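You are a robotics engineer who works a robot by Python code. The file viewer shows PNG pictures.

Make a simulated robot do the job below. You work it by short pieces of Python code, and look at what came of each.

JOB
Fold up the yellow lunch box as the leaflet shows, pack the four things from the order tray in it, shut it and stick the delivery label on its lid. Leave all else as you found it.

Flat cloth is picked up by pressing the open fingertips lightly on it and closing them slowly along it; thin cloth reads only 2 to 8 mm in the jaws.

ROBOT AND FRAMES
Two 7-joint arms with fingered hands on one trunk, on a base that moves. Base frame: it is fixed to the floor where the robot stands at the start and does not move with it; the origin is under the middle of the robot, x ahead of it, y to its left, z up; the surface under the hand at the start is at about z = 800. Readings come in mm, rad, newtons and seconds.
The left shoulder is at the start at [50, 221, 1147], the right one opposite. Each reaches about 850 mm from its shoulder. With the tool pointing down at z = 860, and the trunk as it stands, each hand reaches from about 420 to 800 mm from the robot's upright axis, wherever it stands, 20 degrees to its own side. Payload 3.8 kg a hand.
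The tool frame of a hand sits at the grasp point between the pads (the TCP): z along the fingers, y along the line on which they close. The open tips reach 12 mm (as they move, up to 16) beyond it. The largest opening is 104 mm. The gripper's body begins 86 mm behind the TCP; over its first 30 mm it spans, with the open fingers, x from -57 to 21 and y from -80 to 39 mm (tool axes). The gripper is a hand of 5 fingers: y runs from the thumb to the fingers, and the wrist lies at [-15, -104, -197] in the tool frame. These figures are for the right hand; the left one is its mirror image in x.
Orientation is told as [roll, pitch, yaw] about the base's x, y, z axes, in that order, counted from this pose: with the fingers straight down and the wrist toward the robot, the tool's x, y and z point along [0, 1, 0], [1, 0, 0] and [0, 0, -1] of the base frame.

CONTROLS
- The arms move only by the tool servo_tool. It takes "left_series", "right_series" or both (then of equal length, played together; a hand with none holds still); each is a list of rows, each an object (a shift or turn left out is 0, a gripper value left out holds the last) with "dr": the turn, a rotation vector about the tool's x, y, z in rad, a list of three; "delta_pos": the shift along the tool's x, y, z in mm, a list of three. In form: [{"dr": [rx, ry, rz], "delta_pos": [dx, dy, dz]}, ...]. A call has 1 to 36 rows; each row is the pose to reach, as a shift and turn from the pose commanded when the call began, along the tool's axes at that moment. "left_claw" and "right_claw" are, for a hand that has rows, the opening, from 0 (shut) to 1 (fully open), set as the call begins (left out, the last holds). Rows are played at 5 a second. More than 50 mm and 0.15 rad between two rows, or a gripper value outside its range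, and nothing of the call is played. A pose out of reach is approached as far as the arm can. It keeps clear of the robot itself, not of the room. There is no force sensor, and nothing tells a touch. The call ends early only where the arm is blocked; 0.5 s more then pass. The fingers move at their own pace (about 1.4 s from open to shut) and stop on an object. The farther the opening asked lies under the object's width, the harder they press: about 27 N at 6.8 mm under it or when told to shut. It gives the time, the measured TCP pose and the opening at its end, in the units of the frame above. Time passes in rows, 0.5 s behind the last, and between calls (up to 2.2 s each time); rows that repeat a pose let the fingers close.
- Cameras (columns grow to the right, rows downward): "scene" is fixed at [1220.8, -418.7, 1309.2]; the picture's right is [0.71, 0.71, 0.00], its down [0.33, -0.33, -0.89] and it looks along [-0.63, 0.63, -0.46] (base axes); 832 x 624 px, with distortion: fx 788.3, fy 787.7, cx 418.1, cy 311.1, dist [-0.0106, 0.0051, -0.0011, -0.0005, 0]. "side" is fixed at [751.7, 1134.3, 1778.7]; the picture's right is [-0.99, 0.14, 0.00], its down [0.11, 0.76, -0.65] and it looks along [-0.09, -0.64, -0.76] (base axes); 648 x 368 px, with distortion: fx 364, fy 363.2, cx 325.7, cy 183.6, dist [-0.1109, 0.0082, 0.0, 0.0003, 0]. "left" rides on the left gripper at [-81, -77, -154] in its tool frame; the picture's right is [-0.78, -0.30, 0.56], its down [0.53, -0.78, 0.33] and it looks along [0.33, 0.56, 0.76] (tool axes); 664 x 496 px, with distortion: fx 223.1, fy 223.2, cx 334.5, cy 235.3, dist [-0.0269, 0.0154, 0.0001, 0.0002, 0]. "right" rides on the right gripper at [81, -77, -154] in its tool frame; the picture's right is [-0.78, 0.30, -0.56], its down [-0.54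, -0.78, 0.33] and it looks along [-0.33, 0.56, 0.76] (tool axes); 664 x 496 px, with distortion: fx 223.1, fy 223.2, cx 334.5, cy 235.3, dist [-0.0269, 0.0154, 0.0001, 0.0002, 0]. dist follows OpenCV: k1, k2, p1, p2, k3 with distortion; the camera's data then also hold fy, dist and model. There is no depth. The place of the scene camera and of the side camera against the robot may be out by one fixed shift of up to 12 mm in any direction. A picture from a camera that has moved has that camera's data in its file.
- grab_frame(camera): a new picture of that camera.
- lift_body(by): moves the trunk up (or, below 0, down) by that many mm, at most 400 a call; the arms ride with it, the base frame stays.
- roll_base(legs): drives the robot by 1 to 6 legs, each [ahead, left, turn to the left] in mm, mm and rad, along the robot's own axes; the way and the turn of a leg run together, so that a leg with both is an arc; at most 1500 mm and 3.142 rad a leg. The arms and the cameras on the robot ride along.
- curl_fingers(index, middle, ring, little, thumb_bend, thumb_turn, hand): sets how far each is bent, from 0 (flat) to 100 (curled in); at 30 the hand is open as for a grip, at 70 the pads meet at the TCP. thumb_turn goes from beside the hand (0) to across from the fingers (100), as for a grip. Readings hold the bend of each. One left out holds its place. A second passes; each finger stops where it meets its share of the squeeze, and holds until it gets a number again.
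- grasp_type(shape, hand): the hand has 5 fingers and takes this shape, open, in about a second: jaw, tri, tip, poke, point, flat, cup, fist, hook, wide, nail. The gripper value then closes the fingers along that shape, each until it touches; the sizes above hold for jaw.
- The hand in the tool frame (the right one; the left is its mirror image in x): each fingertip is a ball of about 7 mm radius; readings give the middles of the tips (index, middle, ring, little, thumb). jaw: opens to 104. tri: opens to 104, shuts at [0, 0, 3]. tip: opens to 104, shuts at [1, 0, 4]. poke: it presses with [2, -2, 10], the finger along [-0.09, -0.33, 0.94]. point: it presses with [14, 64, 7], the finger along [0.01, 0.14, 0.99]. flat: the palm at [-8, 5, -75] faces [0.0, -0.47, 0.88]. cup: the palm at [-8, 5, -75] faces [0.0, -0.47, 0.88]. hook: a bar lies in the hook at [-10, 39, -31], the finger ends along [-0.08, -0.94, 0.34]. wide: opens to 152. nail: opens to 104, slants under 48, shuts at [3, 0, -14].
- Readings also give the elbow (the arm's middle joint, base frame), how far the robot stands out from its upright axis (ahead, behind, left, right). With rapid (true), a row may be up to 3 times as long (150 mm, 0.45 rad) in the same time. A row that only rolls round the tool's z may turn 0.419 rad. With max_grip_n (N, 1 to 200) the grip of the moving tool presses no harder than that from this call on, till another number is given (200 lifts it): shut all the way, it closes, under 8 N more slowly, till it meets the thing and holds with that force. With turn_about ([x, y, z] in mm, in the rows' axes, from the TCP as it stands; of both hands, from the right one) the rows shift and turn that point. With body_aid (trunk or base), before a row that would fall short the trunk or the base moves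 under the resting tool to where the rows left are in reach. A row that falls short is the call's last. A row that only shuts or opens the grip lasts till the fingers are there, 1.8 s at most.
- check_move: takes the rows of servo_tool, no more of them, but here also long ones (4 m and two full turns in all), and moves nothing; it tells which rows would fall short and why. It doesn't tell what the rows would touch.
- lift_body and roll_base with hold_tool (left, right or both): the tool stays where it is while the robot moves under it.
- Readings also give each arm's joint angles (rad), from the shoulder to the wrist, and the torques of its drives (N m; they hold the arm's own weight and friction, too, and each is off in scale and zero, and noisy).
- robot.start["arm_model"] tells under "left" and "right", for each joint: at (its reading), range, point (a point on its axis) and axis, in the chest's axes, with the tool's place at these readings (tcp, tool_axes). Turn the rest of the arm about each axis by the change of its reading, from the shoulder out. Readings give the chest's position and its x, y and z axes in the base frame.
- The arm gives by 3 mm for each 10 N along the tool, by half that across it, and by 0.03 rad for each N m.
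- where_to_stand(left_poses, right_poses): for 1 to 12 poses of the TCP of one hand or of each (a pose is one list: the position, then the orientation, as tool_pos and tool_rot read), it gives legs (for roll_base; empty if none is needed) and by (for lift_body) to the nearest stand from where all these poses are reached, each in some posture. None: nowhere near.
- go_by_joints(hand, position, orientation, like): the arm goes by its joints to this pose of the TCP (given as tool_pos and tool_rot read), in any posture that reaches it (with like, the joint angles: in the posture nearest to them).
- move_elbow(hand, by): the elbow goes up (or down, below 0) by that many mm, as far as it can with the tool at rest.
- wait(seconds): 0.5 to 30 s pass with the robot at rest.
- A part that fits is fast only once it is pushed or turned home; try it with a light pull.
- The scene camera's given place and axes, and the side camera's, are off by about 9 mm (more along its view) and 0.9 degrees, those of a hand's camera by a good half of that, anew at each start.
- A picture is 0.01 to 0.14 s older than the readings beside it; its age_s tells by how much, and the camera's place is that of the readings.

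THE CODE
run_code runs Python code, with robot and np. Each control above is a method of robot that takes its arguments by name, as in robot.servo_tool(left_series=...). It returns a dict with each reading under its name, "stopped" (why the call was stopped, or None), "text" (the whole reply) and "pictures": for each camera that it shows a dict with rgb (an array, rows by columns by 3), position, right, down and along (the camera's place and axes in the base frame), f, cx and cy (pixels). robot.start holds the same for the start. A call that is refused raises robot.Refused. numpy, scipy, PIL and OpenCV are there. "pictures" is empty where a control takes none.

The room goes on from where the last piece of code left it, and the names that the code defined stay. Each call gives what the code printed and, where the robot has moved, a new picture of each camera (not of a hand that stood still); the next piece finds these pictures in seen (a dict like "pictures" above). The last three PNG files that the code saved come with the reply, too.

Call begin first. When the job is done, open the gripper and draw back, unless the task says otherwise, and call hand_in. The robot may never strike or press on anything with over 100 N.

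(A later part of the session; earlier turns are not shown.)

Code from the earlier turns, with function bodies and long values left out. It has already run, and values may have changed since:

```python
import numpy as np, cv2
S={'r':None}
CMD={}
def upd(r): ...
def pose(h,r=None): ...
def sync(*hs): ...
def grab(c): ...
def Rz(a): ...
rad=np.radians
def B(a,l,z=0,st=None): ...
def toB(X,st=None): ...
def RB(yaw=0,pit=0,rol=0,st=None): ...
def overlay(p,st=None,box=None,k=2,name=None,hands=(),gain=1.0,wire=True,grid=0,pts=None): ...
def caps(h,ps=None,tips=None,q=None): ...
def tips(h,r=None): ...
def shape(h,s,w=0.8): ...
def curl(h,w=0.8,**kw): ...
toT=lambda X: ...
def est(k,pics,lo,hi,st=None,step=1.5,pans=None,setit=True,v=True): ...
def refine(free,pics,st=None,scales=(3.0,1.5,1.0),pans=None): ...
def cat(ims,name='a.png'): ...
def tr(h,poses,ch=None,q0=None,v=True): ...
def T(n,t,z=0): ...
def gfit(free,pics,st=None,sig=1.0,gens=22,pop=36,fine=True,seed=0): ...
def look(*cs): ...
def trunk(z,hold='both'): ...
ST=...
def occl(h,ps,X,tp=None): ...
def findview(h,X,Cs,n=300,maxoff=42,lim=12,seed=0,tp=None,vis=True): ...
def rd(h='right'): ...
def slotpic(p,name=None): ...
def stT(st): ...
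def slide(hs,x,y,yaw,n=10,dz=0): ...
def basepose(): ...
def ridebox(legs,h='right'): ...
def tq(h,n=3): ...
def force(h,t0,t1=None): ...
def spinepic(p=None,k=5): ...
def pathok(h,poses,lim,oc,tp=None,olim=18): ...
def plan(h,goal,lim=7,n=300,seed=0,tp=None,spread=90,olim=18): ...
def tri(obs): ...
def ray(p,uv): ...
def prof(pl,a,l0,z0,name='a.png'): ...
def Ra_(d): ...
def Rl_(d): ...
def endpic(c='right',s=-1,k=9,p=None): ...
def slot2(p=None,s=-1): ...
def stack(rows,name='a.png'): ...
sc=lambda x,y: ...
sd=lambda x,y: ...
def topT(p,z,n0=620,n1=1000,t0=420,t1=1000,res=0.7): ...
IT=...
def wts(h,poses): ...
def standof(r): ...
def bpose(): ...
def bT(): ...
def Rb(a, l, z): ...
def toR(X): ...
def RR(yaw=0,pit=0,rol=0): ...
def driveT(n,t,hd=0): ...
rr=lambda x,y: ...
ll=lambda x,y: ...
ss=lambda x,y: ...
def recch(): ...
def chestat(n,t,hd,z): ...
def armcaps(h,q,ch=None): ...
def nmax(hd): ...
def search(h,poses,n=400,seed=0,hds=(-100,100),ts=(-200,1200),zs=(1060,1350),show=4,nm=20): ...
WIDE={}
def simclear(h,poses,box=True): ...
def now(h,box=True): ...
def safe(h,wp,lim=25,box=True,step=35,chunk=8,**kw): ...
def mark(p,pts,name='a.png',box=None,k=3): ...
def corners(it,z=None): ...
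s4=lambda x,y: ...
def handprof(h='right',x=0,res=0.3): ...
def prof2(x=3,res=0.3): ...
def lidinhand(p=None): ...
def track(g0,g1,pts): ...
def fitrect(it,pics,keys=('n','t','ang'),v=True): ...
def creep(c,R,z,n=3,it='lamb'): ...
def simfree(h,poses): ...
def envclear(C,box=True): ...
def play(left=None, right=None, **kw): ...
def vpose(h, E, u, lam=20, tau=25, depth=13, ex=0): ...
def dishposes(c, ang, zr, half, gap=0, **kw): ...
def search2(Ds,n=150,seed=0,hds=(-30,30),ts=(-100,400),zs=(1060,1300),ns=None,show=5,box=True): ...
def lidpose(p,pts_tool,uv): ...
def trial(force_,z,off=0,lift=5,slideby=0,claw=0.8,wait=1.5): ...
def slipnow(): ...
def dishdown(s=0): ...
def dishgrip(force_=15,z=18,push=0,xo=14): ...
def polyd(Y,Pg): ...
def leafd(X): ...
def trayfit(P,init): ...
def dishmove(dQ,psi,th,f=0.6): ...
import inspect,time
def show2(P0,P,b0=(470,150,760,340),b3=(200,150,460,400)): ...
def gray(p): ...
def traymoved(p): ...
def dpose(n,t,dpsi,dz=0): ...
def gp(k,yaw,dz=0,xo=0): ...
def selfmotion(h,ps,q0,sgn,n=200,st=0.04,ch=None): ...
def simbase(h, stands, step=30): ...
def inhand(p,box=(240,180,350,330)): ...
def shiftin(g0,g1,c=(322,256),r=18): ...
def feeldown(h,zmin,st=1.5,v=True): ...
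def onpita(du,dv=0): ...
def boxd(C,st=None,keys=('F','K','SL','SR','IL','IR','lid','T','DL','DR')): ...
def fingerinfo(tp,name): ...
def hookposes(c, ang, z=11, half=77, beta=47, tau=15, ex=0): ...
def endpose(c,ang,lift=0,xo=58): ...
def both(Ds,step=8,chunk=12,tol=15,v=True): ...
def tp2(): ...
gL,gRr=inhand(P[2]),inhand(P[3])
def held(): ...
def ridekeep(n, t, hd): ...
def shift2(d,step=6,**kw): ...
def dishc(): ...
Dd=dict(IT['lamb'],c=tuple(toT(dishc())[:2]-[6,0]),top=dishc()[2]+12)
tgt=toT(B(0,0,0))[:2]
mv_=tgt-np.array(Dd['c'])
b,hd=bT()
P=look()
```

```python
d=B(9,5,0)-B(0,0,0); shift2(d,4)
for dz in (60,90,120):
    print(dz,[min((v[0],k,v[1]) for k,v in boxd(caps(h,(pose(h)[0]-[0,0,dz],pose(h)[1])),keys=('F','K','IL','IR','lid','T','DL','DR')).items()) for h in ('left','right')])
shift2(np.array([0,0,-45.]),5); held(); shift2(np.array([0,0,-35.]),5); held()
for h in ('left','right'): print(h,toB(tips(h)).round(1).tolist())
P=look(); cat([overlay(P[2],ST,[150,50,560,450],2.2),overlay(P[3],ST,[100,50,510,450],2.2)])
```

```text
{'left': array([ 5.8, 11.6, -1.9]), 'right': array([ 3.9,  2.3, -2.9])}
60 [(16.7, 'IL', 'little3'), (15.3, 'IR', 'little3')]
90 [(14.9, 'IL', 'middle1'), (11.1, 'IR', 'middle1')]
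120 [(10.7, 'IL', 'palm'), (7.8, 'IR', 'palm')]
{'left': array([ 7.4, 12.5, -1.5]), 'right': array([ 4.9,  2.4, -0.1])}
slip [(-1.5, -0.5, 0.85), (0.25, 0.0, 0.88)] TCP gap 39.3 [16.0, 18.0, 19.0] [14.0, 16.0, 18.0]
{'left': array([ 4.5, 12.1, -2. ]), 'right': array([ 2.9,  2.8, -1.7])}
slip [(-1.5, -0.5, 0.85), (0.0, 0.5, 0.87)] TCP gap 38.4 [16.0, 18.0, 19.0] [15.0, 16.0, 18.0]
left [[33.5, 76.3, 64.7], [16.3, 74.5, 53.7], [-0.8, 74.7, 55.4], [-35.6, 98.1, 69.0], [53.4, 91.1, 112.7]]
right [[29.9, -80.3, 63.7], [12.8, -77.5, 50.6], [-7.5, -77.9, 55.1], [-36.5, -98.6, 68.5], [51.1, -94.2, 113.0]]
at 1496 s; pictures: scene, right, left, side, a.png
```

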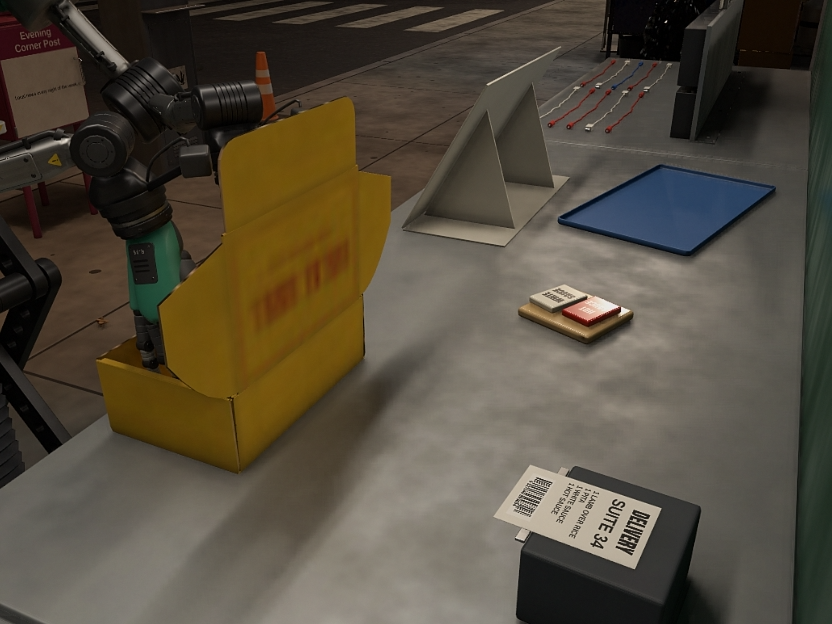

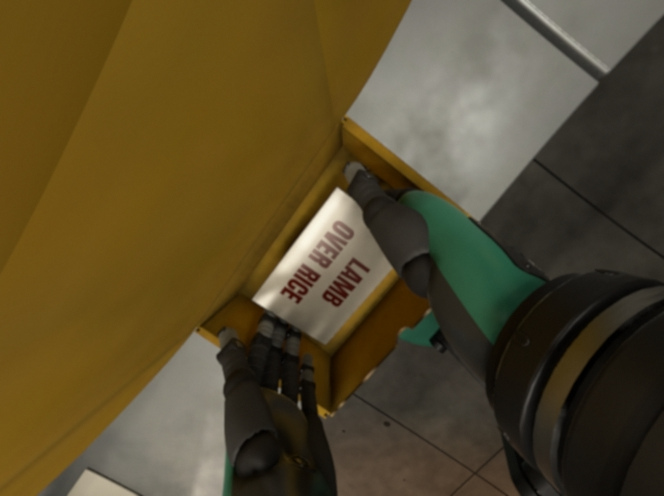

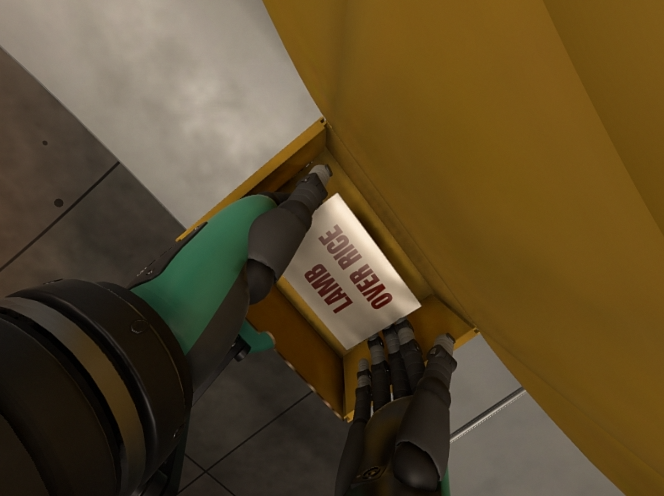

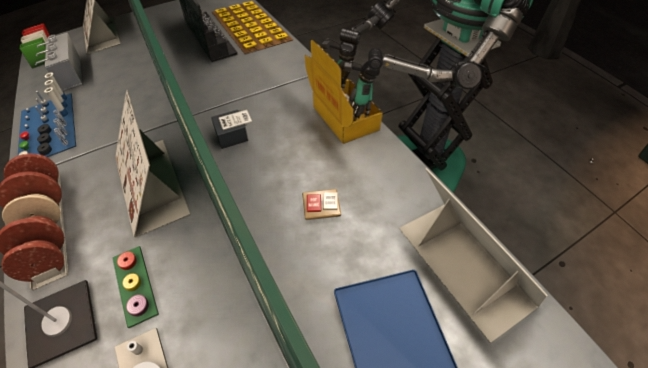

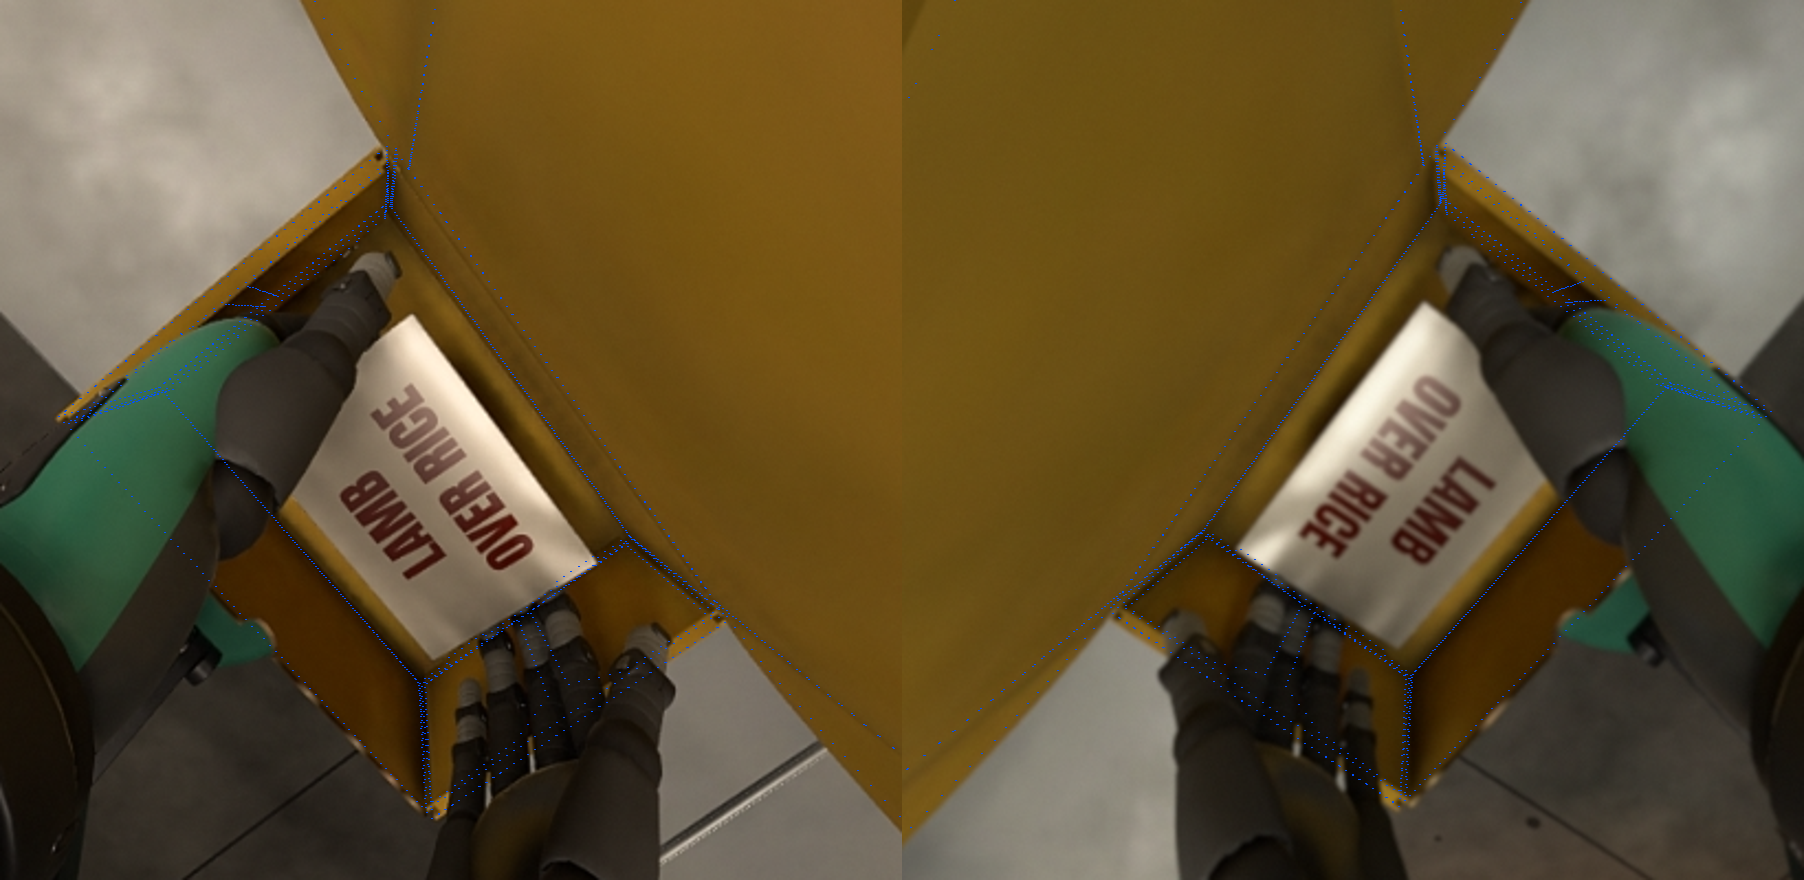

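```python
shift2(B(0,1.5,-22)-B(0,0,0),4); shift2(np.array([0,0,-15.]),3); held()
for h in ('left','right'): print(h,toB(tips(h)).round(1).tolist())
for h in ('right','left'): curl(h,index=12,middle=12,ring=12)
shift2(np.array([0,0,3.]),3)
for h in ('right','left'): curl(h,index=5,middle=5,ring=5)
for h in ('left','right'): print(h,toB(tips(h)).round(1).tolist())
P=look(); cat([overlay(P[2],ST,[150,50,560,450],2.2),overlay(P[3],ST,[100,50,510,450],2.2)])
```

```text
{'left': array([ 3.9, 12.5, -1.4]), 'right': array([ 4.1,  2.2, -2.2])}
{'left': array([ 5.4, 12.3, -1.1]), 'right': array([ 2.7,  3.5, -0.9])}
slip [(-0.5, -1.0, 0.89), (-1.25, -0.5, 0.98)] TCP gap 38.0 [16.0, 18.0, 19.0] [14.0, 16.0, 19.0]
left [[34.5, 78.0, 28.6], [17.3, 76.3, 17.7], [0.3, 76.4, 19.3], [-34.6, 99.9, 32.9], [54.4, 92.8, 76.7]]
right [[30.0, -78.2, 27.6], [12.9, -75.4, 14.5], [-7.5, -75.9, 19.0], [-36.4, -96.6, 32.3], [51.1, -91.9, 77.0]]
right [10.0, 12.0, 13.0, 0.0, 34.0, 6.0] [[9.3, 85.0, -12.2], [-11.7, 88.8, -4.6], [-31.0, 82.6, -11.5], [-54.8, 75.7, -36.5], [41.3, 57.5, -47.2]]
left [8.0, 11.0, 12.0, 0.0, 33.0, 6.0] [[-12.0, 85.9, -14.5], [8.3, 89.1, -6.2], [25.1, 84.3, -11.4], [55.3, 76.0, -37.6], [-41.9, 57.0, -46.3]]
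{'left': array([ 4.2,  8.4, -2.3]), 'right': array([ 3.7,  7.2, -0.7])}
right [10.0, 5.0, 5.0, 0.0, 34.0, 6.0] [[9.1, 83.9, -10.7], [-11.4, 99.7, -13.0], [-30.9, 93.4, -17.8], [-54.8, 75.7, -36.5], [41.3, 57.5, -47.2]]
left [5.0, 4.0, 0.0, 0.0, 32.0, 0.0] [[-10.6, 91.5, -19.1], [11.4, 99.6, -12.9], [32.5, 97.7, -24.0], [55.3, 76.0, -37.6], [-41.9, 57.0, -46.3]]
left [[33.0, 91.5, 26.7], [14.3, 92.5, 11.2], [-8.4, 99.4, 14.5], [-36.9, 94.7, 33.0], [52.0, 87.9, 77.0]]
right [[33.0, -80.3, 29.4], [15.1, -91.4, 13.5], [-5.8, -90.6, 16.0], [-35.5, -92.2, 34.7], [52.0, -87.8, 79.4]]
at 1508 s; pictures: scene, right, left, side, a.png
```

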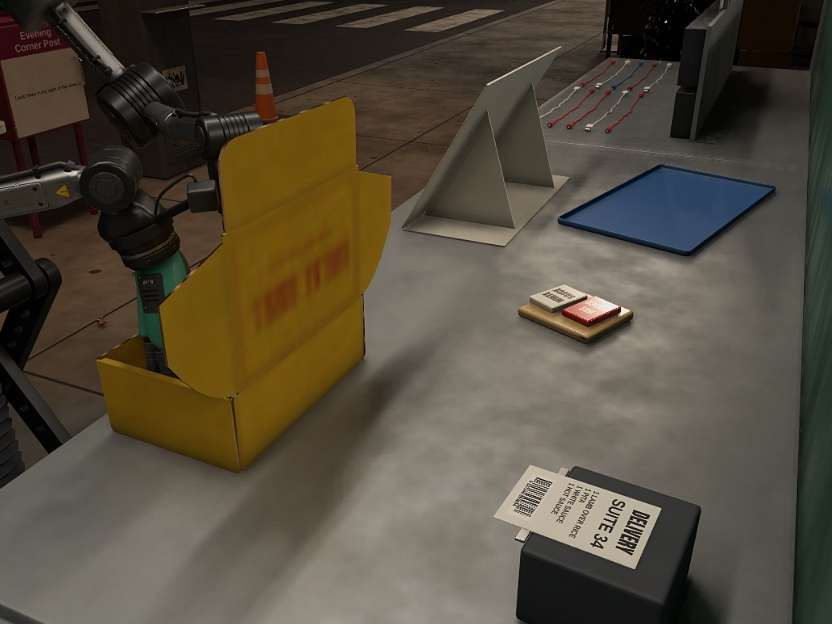

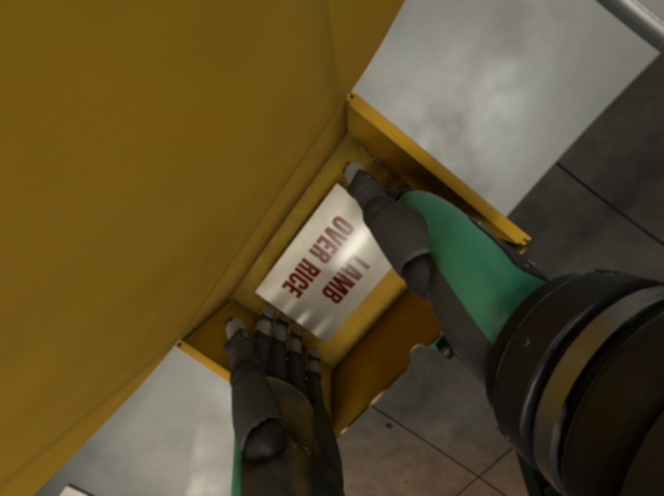

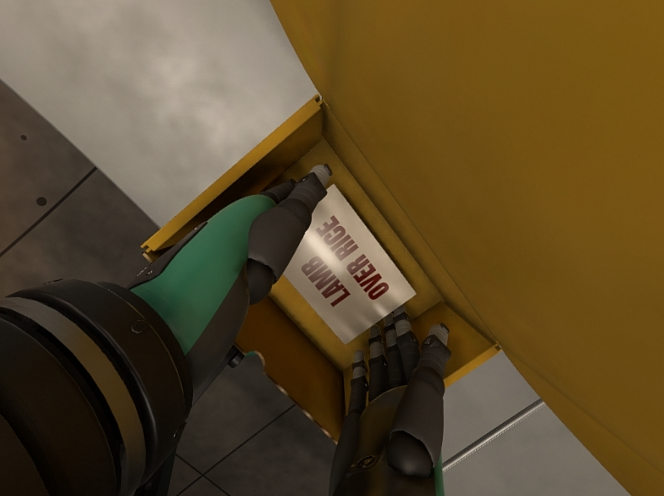

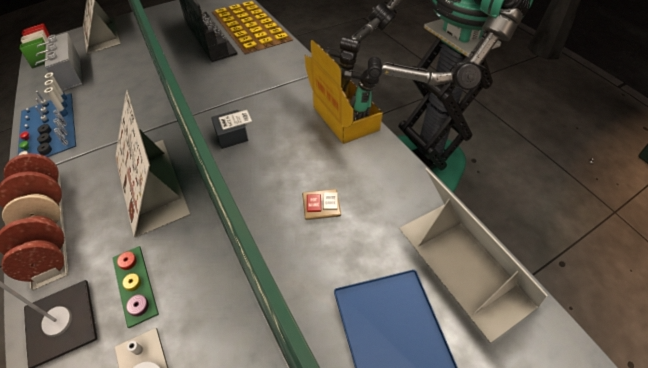

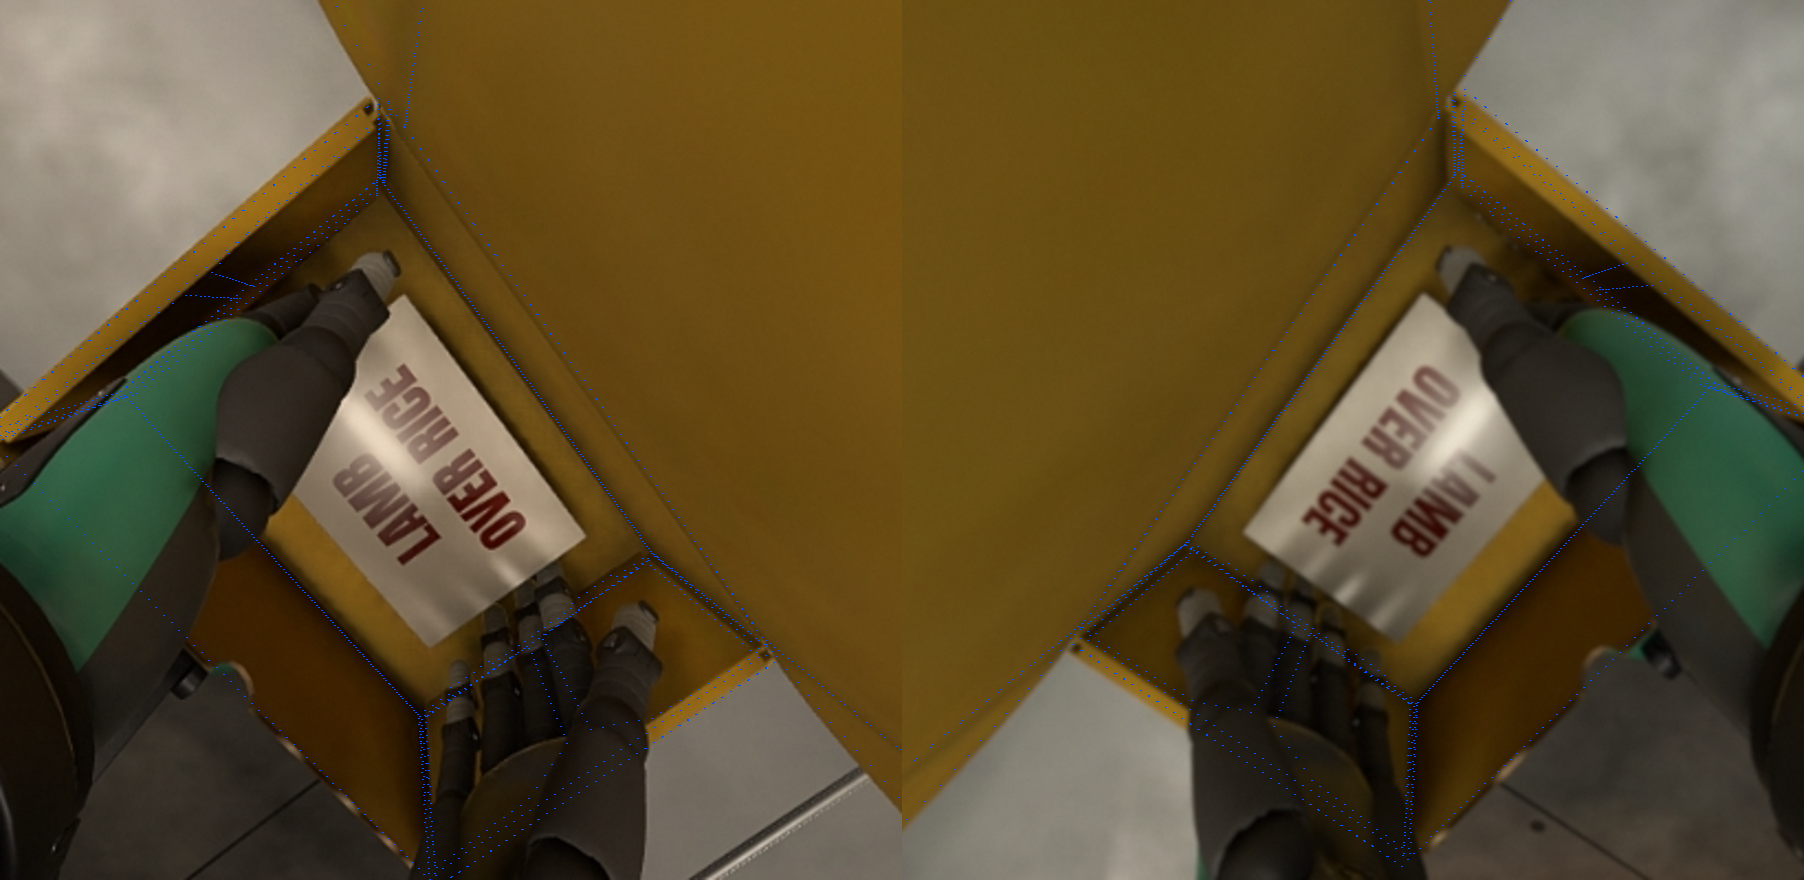

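```python
curl('right',index=2); print(toB(tips('right')).round(1).tolist())
lv=B(0,1,0)-B(0,0,0)
both([{'left':(CMD['left'][0]+[0,0,3],CMD['left'][1]),'right':(CMD['right'][0]-lv*3+[0,0,3],CMD['right'][1])}],3)
print(toB(tips('right')).round(1).tolist()); assert toB(tips('right'))[0,1]<-84
shift2(np.array([0,0,30.]),5); shift2(B(-15,0,100)-B(0,0,0),15); sync()
P=look(); Dd.update(c=tuple(toT(B(9,0,0))[:2]),top=832,ang=-92); fitrect(Dd,[P[2],P[3]]); print(toB(T(*Dd['c'],0))); IT['lamb'].update(Dd)
cat([overlay(P[2],ST,[150,50,560,450],2.2),overlay(P[3],ST,[100,50,510,450],2.2)])
```

```text
right [10.0, 5.0, 5.0, 0.0, 34.0, 6.0] [[10.0, 84.2, -12.2], [-11.4, 99.7, -13.0], [-30.9, 93.4, -17.8], [-54.8, 75.7, -36.5], [41.3, 57.5, -47.2]]
[[33.0, -80.3, 29.4], [15.1, -91.4, 13.5], [-5.8, -90.6, 16.0], [-35.5, -92.2, 34.7], [52.0, -87.8, 79.4]]
{'left': array([ 4. ,  9.1, -2.3]), 'right': array([ 2.6,  7.1, -0.3])}
[[32.1, -83.6, 32.4], [14.2, -94.7, 16.5], [-6.7, -93.9, 19.0], [-36.4, -95.5, 37.7], [51.1, -91.1, 82.4]]
Traceback (most recent call last):
  File "code238", line 4, in <module>
    print(toB(tips('right')).round(1).tolist()); assert toB(tips('right'))[0,1]<-84
                                                        ^^^^^^^^^^^^^^^^^^^^^^^^^^^
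AssertionError
at 1510 s; pictures: scene, side
```

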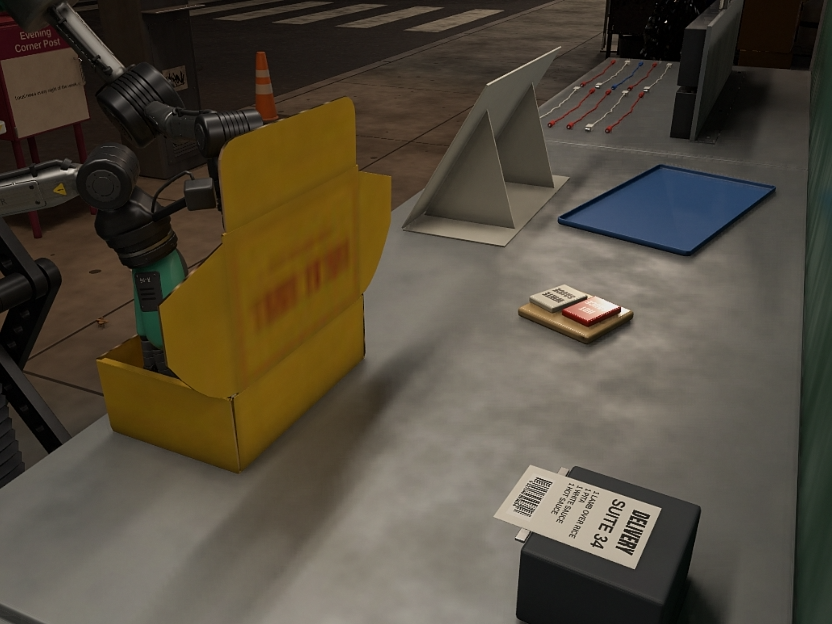

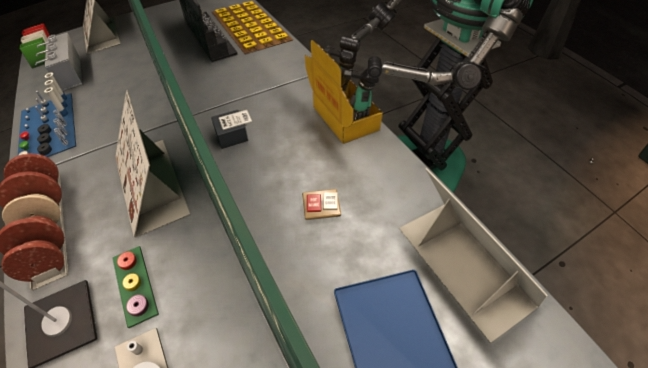

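```python
shift2(np.array([0,0,30.]),4); shift2(B(-15,0,100)-B(0,0,0),15); sync()
P=look(); Dd.update(c=tuple(toT(B(9,0,0))[:2]),top=832,ang=-92); fitrect(Dd,[P[2],P[3]]); print(toB(T(*Dd['c'],0))); IT['lamb'].update(Dd)
cat([overlay(P[2],ST,[150,50,560,450],2.2),overlay(P[3],ST,[100,50,510,450],2.2)])
```

```text
{'left': array([ 4. ,  7.6, -0.8]), 'right': array([3.5, 8.3, 0.7])}
{'left': array([ 4.3,  7.5, -1.9]), 'right': array([ 3.5,  6.8, -0.3])}
{'c': (487.6, -189.4), 'ang': -92.4, 'L': 149.4, 'W': 100.2, 'top': 832.0} score 44.6
[9.7 3.1 0. ]
at 1514 s; pictures: scene, right, left, side, a.png
```

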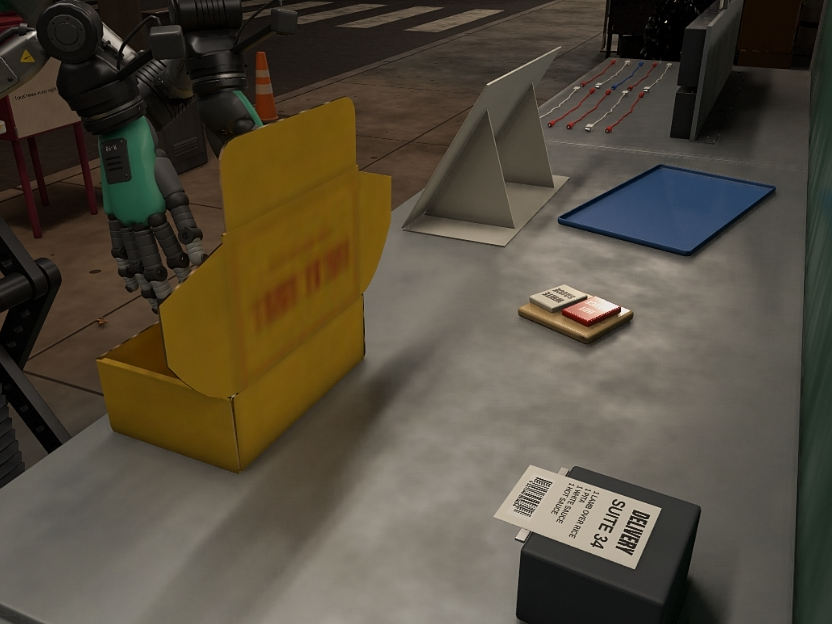

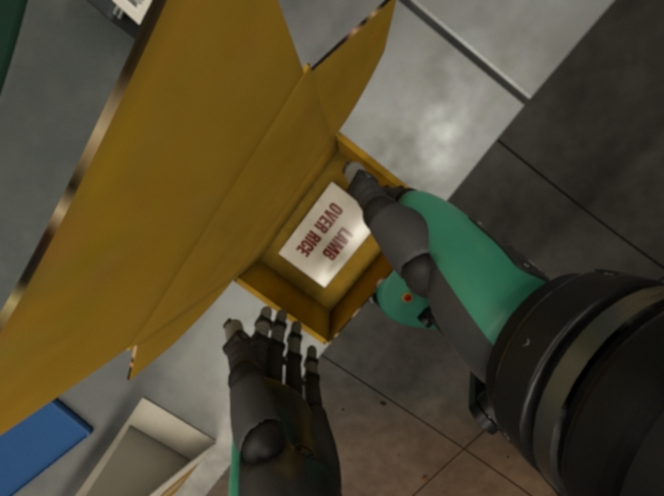

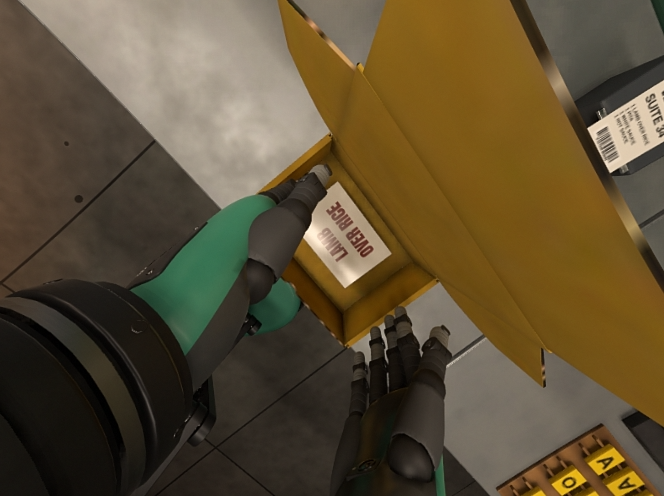

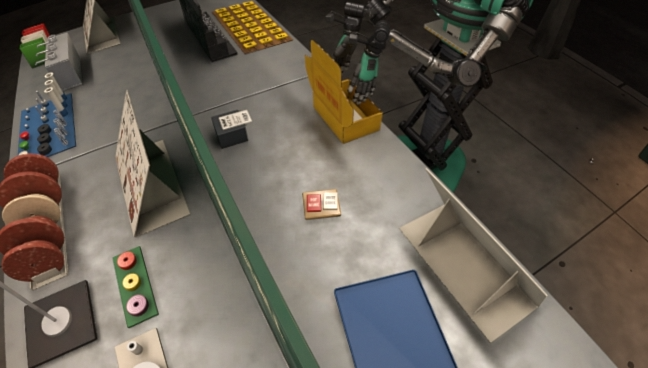

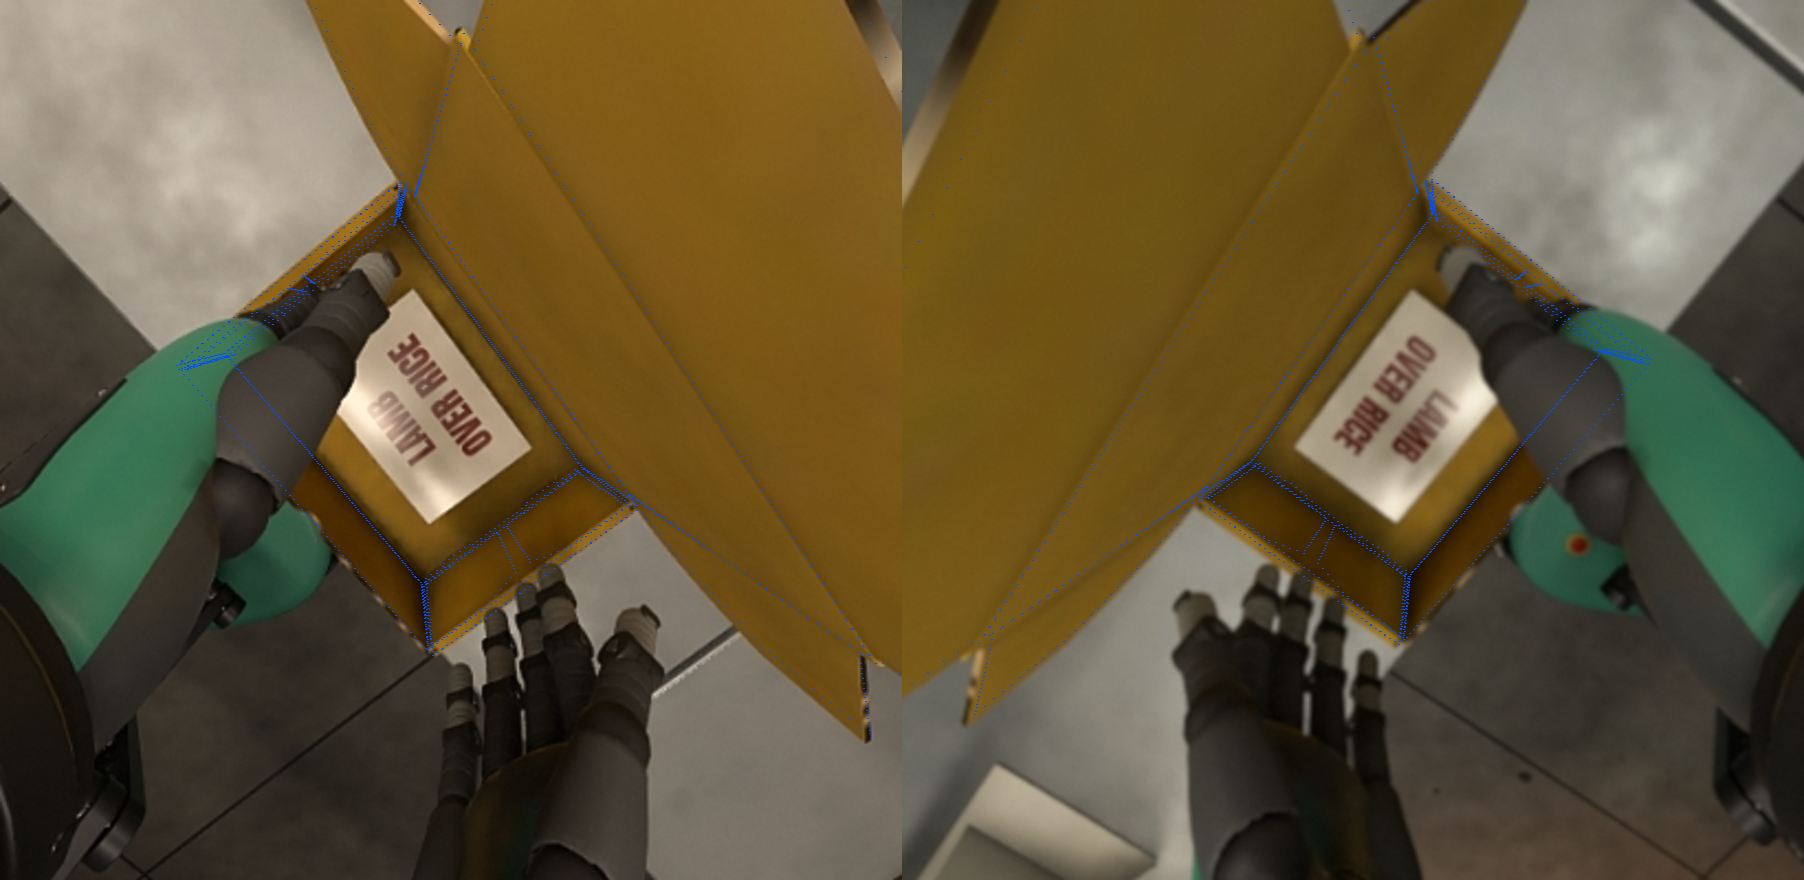

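```python
b,hd=bT(); driveT(-260,b[1],0); sync()
for h,sg in (('left',1),('right',-1)):
    shape(h,'jaw'); 
for h,sg in (('left',1),('right',-1)):
    tg=(Rb(430,sg*240,1100),RR(-sg*45))
    safe(h,[(Rb(480,sg*200,1060),RR(sg*30)),tg],lim=50); print(S['r'][h+'_joint angles'])
P=look(); fitrect(IT['pita'],[P[0],P[1]])
ps=[gp('pita',IT['pita']['ang']+90,60,3),gp('pita',IT['pita']['ang']+90,-3,3)]
r=search('right',ps,n=120,hds=(-35,10),ts=(250,650),zs=(1150,1300),show=6,nm=25)
```

```text
base [-170.0, -274.8, 0.373]
(array([-257.9, -194.7]), np.float64(0.17132575837970876)) None
left T [ 167.    46.9 1101.9] elbow [-165.   312.4 1221.2] {'leaf': (440, 'little3'), 'table': (401, 'palm'), 'wall': (824, 'little3'), 'printer': (733, 'ring3'), 'box': (277, 'ring3')}
[0.723, 1.316, -0.539, 2.115, 1.55, -1.157, -0.11]
right T [ 168.8 -433.7 1103. ] elbow [-167.3 -691.8 1233.1] {'leaf': (804, 'index3'), 'table': (401, 'palm'), 'wall': (822, 'little3'), 'printer': (672, 'little3'), 'box': (274, 'middle3')}
[0.78, 1.344, -0.606, 2.1, 1.58, -1.141, -0.136]
{'c': (782.8, 148.6), 'ang': -22.7, 'L': 117.4, 'W': 106.9, 'top': 812.0} score 34.1
right 52 (104, 351, 9, 1164, -2, np.float64(0.68)) [ 1.2  0.6 -0.7  0.9  1.5 -1.3 -1. ]
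right 50 (105, 342, 8, 1166, -4, np.float64(0.69)) [ 1.2  0.6 -0.7  0.9  1.5 -1.3 -1. ]
right 31 (103, 279, 6, 1161, -23, np.float64(0.7)) [ 1.2  0.5 -0.8  0.9  1.4 -1.3 -0.9]
right 21 (105, 276, 8, 1154, -33, np.float64(0.72)) [ 1.2  0.5 -0.8  1.   1.4 -1.3 -0.9]
right 17 (103, 261, 10, 1163, -37, np.float64(0.75)) [ 1.2  0.6 -0.8  1.   1.4 -1.3 -0.9]
at 1534 s; pictures: scene, right, left, side
```

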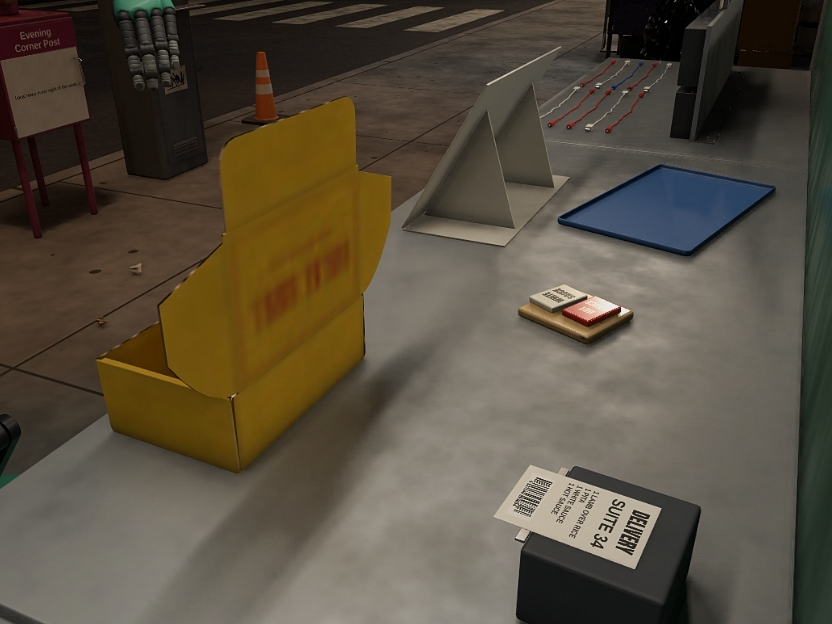

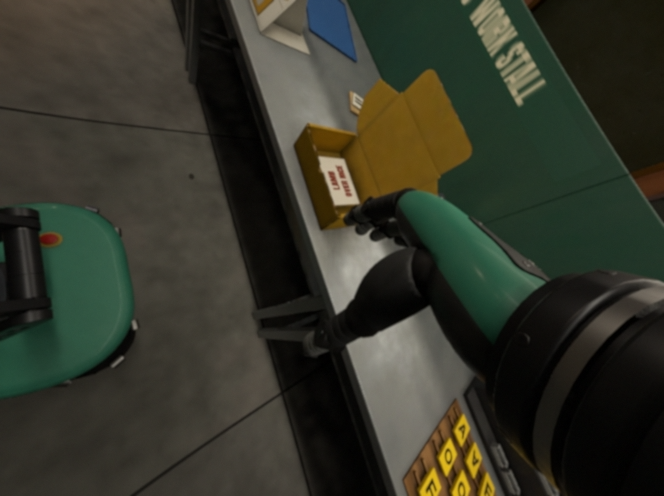

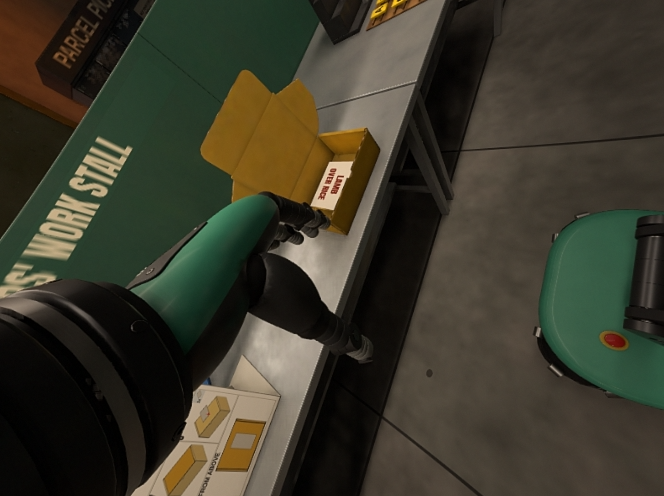

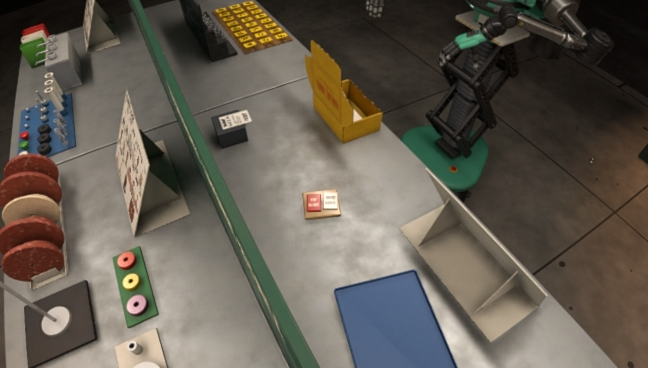

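```python
for h,sg in (('left',-1),('right',1)):
    ps=[gp('pita',IT['pita']['ang'],60,3*sg),gp('pita',IT['pita']['ang'],-3,3*sg)]
    r=search(h,ps,n=100,hds=(-30,30),ts=(-250,600),zs=(1130,1300),show=4,nm=35)
WL=WIDE[0.85]*[-1,1,1]
for yaw in (-90,-80,-70):
    p=(B(4,0,44),RB(yaw)); W,M,Q=tr('left',[p],chestat(-60,-260,0,1240),v=False)
    print(yaw,W,boxd(caps('left',p,WL)+armcaps('left',Q[0],chestat(-60,-260,0,1240)),keys=('F','K','IL','IR','lid','T','DL')))
p=(B(2,3,44),RB(0)); print(boxd(caps('right',p,WIDE[0.85]),keys=('F','K','IL','IR','lid')),boxd(caps('right',p,WIDE[0.7]),keys=('F','K','IL','IR','lid')))
```

```text
left 126 (55, -54, -3, 1139, 72, np.float64(0.84)) [ 1.3  0.5 -0.8  1.   1.  -1.1 -0.1]
left 126 (33, -17, -25, 1249, 72, np.float64(0.78)) [ 0.8  0.8 -0.6  1.   1.  -0.9 -0. ]
left 126 (28, -175, -26, 1197, 72, np.float64(0.75)) [ 0.7  1.1 -0.4  0.9  1.3 -0.9 -0.4]
left 126 (20, -169, -18, 1131, 72, np.float64(0.82)) [ 1.1  0.9 -0.5  0.9  1.2 -1.1 -0.4]
right 126 (46, 443, 3, 1130, 72, np.float64(0.74)) [ 1.3  0.5 -0.7  1.   0.5 -1.3  0.7]
right 126 (50, 335, 11, 1196, 72, np.float64(0.75)) [ 1.1  0.5 -0.7  1.   0.4 -1.3  0.9]
right 126 (91, 394, 13, 1217, 72, np.float64(0.76)) [ 0.8  0.7 -0.7  1.3  0.4 -1.2  1. ]
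right 126 (74, 465, 26, 1141, 72, np.float64(0.78)) [ 0.3  1.3 -0.1  1.6  0.8 -1.2  0.9]
-90 0.006084669548646351 {'F': (68.1, 'thumb1'), 'K': (31.6, 'little2'), 'IL': (38.1, 'thumb2'), 'IR': (37.1, 'middle2'), 'lid': (9.4, 'wristj'), 'T': (10.2, 'wristj'), 'DL': (10.5, 'wristj')}
-80 0.006608373186924079 {'F': (57.5, 'thumb1'), 'K': (20.9, 'little3'), 'IL': (40.2, 'thumb2'), 'IR': (40.2, 'middle2'), 'lid': (22.3, 'little2'), 'T': (28.4, 'wristj'), 'DL': (28.5, 'wristj')}
-70 0.0007728008245856608 {'F': (47.7, 'thumb1'), 'K': (11.2, 'little3'), 'IL': (44.5, 'thumb2'), 'IR': (45.5, 'index3'), 'lid': (14.3, 'little2'), 'T': (46.6, 'wristj'), 'DL': (46.8, 'wristj')}
{'F': (4.6, 'thumb2'), 'K': (0.1, 'middle2'), 'IL': (95.5, 'thumb1'), 'IR': (73.0, 'little2'), 'lid': (4.2, 'middle1')} {'F': (16.1, 'thumb2'), 'K': (10.3, 'middle2'), 'IL': (96.4, 'thumb1'), 'IR': (73.1, 'little1'), 'lid': (11.6, 'middle1')}
at 1534 s; pictures: none, as the robot has not moved
```

```python
ps=[gp('pita',IT['pita']['ang'],110,-3),gp('pita',IT['pita']['ang'],-3,-3)]
for st_ in ((70,-40,0,1200),(90,-20,0,1200)):
    ch=chestat(*st_); W,M,Q=tr('left',ps,ch); print([envclear(armcaps('left',q,ch)) for q in Q])
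pl_=[(B(4,0,150),RB(-84)),(B(4,0,44),RB(-84))]
for st_ in ((-80,-300,0,1200),(-120,-330,0,1200),(-40,-330,0,1200)):
    ch=chestat(*st_); W,M,Q=tr('left',pl_,ch); print([envclear(armcaps('left',q,ch))['box'] for q in Q])
safe('right',[(Rb(250,-430,1100),RR(0))],lim=60); print(S['r']['right_joint angles'])
trunk(1200,hold=None)
b,hd=bT()
shape('left','wide'); play(left=[CMD['left']]*2,lc=0.92,quiet=True)
safe('left',[(Rb(560,195,960),RR(-22))],lim=60)
c=[simbase(h,[(-258,-30),(80,-30)]) for h in ('left','right')]; print(c)
```

```text
left err 0.0 margin 0.48 elbow z 1076 [1.2, 0.4, -0.8, 0.8, 1.0, -1.1, -0.1] [1.2, 0.2, -0.8, 0.5, 1.0, -0.8, -0.3]
[{'leaf': (91, 'fore'), 'table': (230, 'elbow'), 'wall': (315, 'wristj'), 'printer': (495, 'wristj'), 'box': (193, 'wristj')}, {'leaf': (99, 'fore'), 'table': (145, 'wristj'), 'wall': (315, 'wristj'), 'printer': (456, 'wristj'), 'box': (169, 'fore')}]
left err 0.0 margin 0.72 elbow z 1055 [1.2, 0.4, -0.8, 1.0, 0.9, -1.1, -0.0] [1.1, 0.3, -0.9, 0.8, 0.9, -0.8, -0.1]
[{'leaf': (73, 'fore'), 'table': (216, 'elbow'), 'wall': (315, 'wristj'), 'printer': (495, 'wristj'), 'box': (193, 'wristj')}, {'leaf': (75, 'fore'), 'table': (145, 'wristj'), 'wall': (315, 'wristj'), 'printer': (456, 'wristj'), 'box': (171, 'wristj')}]
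left err 0.0 margin 0.58 elbow z 1053 [1.2, 0.5, -0.9, 1.3, 1.6, -1.4, -1.0] [1.0, 0.5, -0.9, 1.1, 1.5, -1.3, -1.1]
[(25, 'wristj'), (20, 'wristj')]
left err 0.0 margin 0.53 elbow z 1073 [1.3, 0.4, -0.9, 1.0, 1.6, -1.5, -1.1] [1.1, 0.4, -0.9, 0.8, 1.5, -1.3, -1.3]
[(25, 'wristj'), (20, 'wristj')]
left err 0.0 margin 0.58 elbow z 1047 [1.1, 0.7, -0.8, 1.5, 1.6, -1.4, -0.9] [0.9, 0.7, -0.9, 1.4, 1.6, -1.3, -1.1]
[(25, 'wristj'), (20, 'wristj')]
right T [  -9.  -623.1 1101.5] elbow [-430.1 -602.9 1393.2] {'leaf': (975, 'shoulder'), 'table': (494, 'palm'), 'wall': (1005, 'middle2'), 'printer': (874, 'index3'), 'box': (491, 'index3')}
[1.084, 2.525, -1.243, 2.477, 1.871, -0.604, -0.042]
chest [-176.7, -272.5, 1200.0] 
left T [300.8   2.3 958.6] elbow [ -53.4  224.7 1057.1] {'leaf': (352, 'little3'), 'table': (223, 'palm'), 'wall': (676, 'ring2'), 'printer': (553, 'middle2'), 'box': (81, 'index3')}
[{'leaf': (102, 'fore'), 'table': (201, 'elbow'), 'wall': (339, 'ring2'), 'printer': (435, 'index3'), 'box': (97, 'index3')}, {'leaf': (613, 'shoulder'), 'table': (288, 'palm'), 'wall': (668, 'middle2'), 'printer': (502, 'index3'), 'box': (174, 'index3')}]
at 1546 s; pictures: scene, right, left, side
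```

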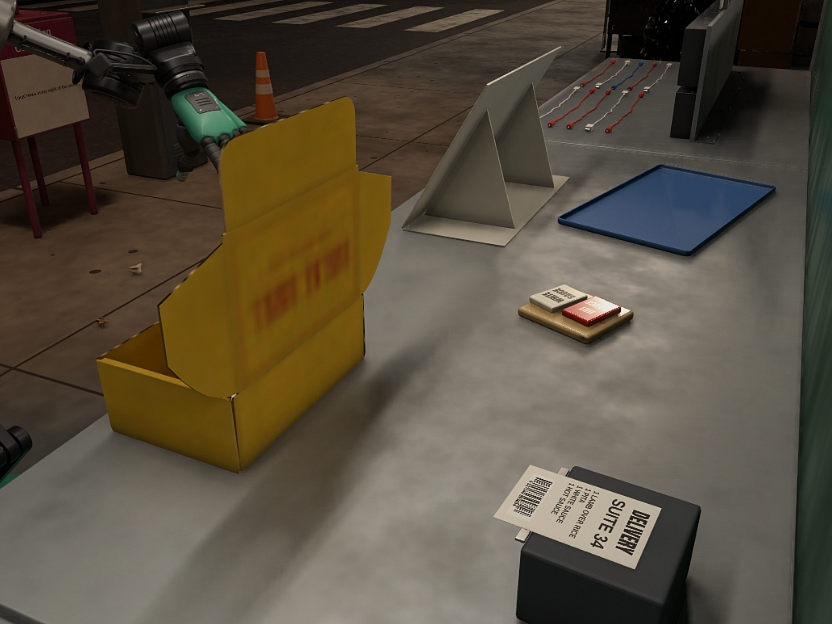

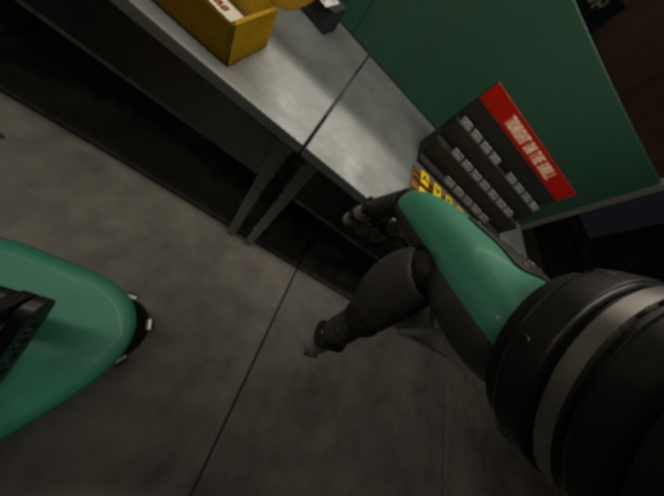

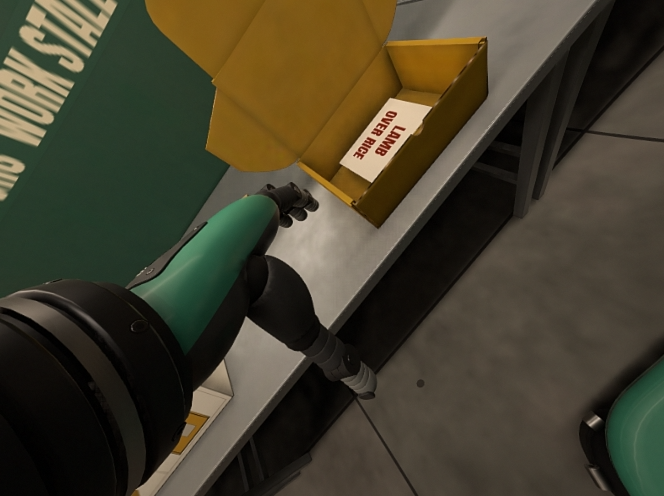

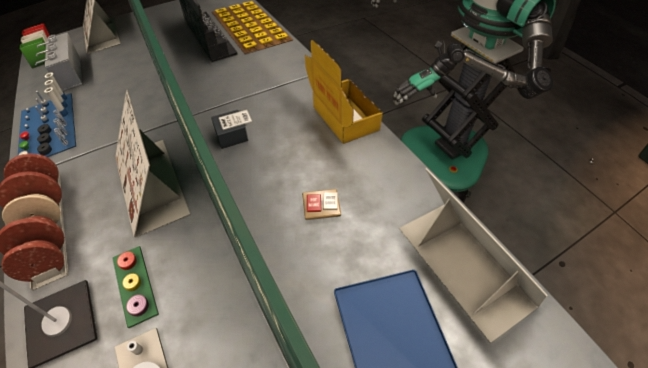

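```python
driveT(-258,-35,0); driveT(82,-35,0); sync(); now('left')
p=grab('left'); fitrect(IT['pita'],[p,grab('scene')])
safe('left',[gp('pita',IT['pita']['ang'],45,-3)],lim=40); print(S['r']['left_joint angles'],np.array(S['r']['left_fingertips']))
P=look(); fitrect(IT['pita'],[P[2],P[0]]); IT['red'].update(c=tuple(onpita(26)),ang=62,top=821); 
for k in ('white','red'): fitrect(IT[k],[P[2],P[0]])
cat([mark(P[0],corners(IT['pita']),None,None,4),mark(P[2],corners(IT['pita']),None,None,3)])
```

```text
base [-232.1, -121.2, 0.373]
(array([-260.2,  -29.1]), np.float64(0.17132575837970876)) None
base [93.3, -4.5, 0.374]
(array([ 85.4, -37.9]), np.float64(0.2286215378927885)) None
left T [643.  157.4 959.2] elbow [ 287.4  380.9 1056.8] {'leaf': (105, 'fore'), 'table': (200, 'elbow'), 'wall': (334, 'ring2'), 'printer': (425, 'index3'), 'box': (136, 'cam')}
{'c': (780.2, 150.4), 'ang': -22.0, 'L': 117.4, 'W': 106.9, 'top': 812.0} score 38.0
left T [780.9 147.7 858.3] elbow [ 369.6  269.2 1063.5] {'leaf': (80, 'fore'), 'table': (120, 'palm'), 'wall': (196, 'ring2'), 'printer': (375, 'index2'), 'box': (115, 'cam')}
[1.096, 0.354, -0.764, 0.867, 0.885, -0.974, -0.136] [[ -6.2  76.   -8.9]
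 [ 11.   76.7  -7.8]
 [ 27.6  78.7 -11.9]
 [ 43.5  72.3 -31.2]
 [ -0.5 -78.4  -9.1]]
{'c': (782.4, 150.1), 'ang': -22.9, 'L': 117.4, 'W': 106.9, 'top': 812.0} score 32.4
{'c': (754.2, 162.8), 'ang': 59.4, 'L': 69.8, 'W': 47.3, 'top': 821.0} score 35.5
{'c': (804.3, 142.9), 'ang': 62.2, 'L': 71.0, 'W': 46.9, 'top': 821.0} score 42.4
at 1558 s; pictures: scene, right, left, side, a.png
```

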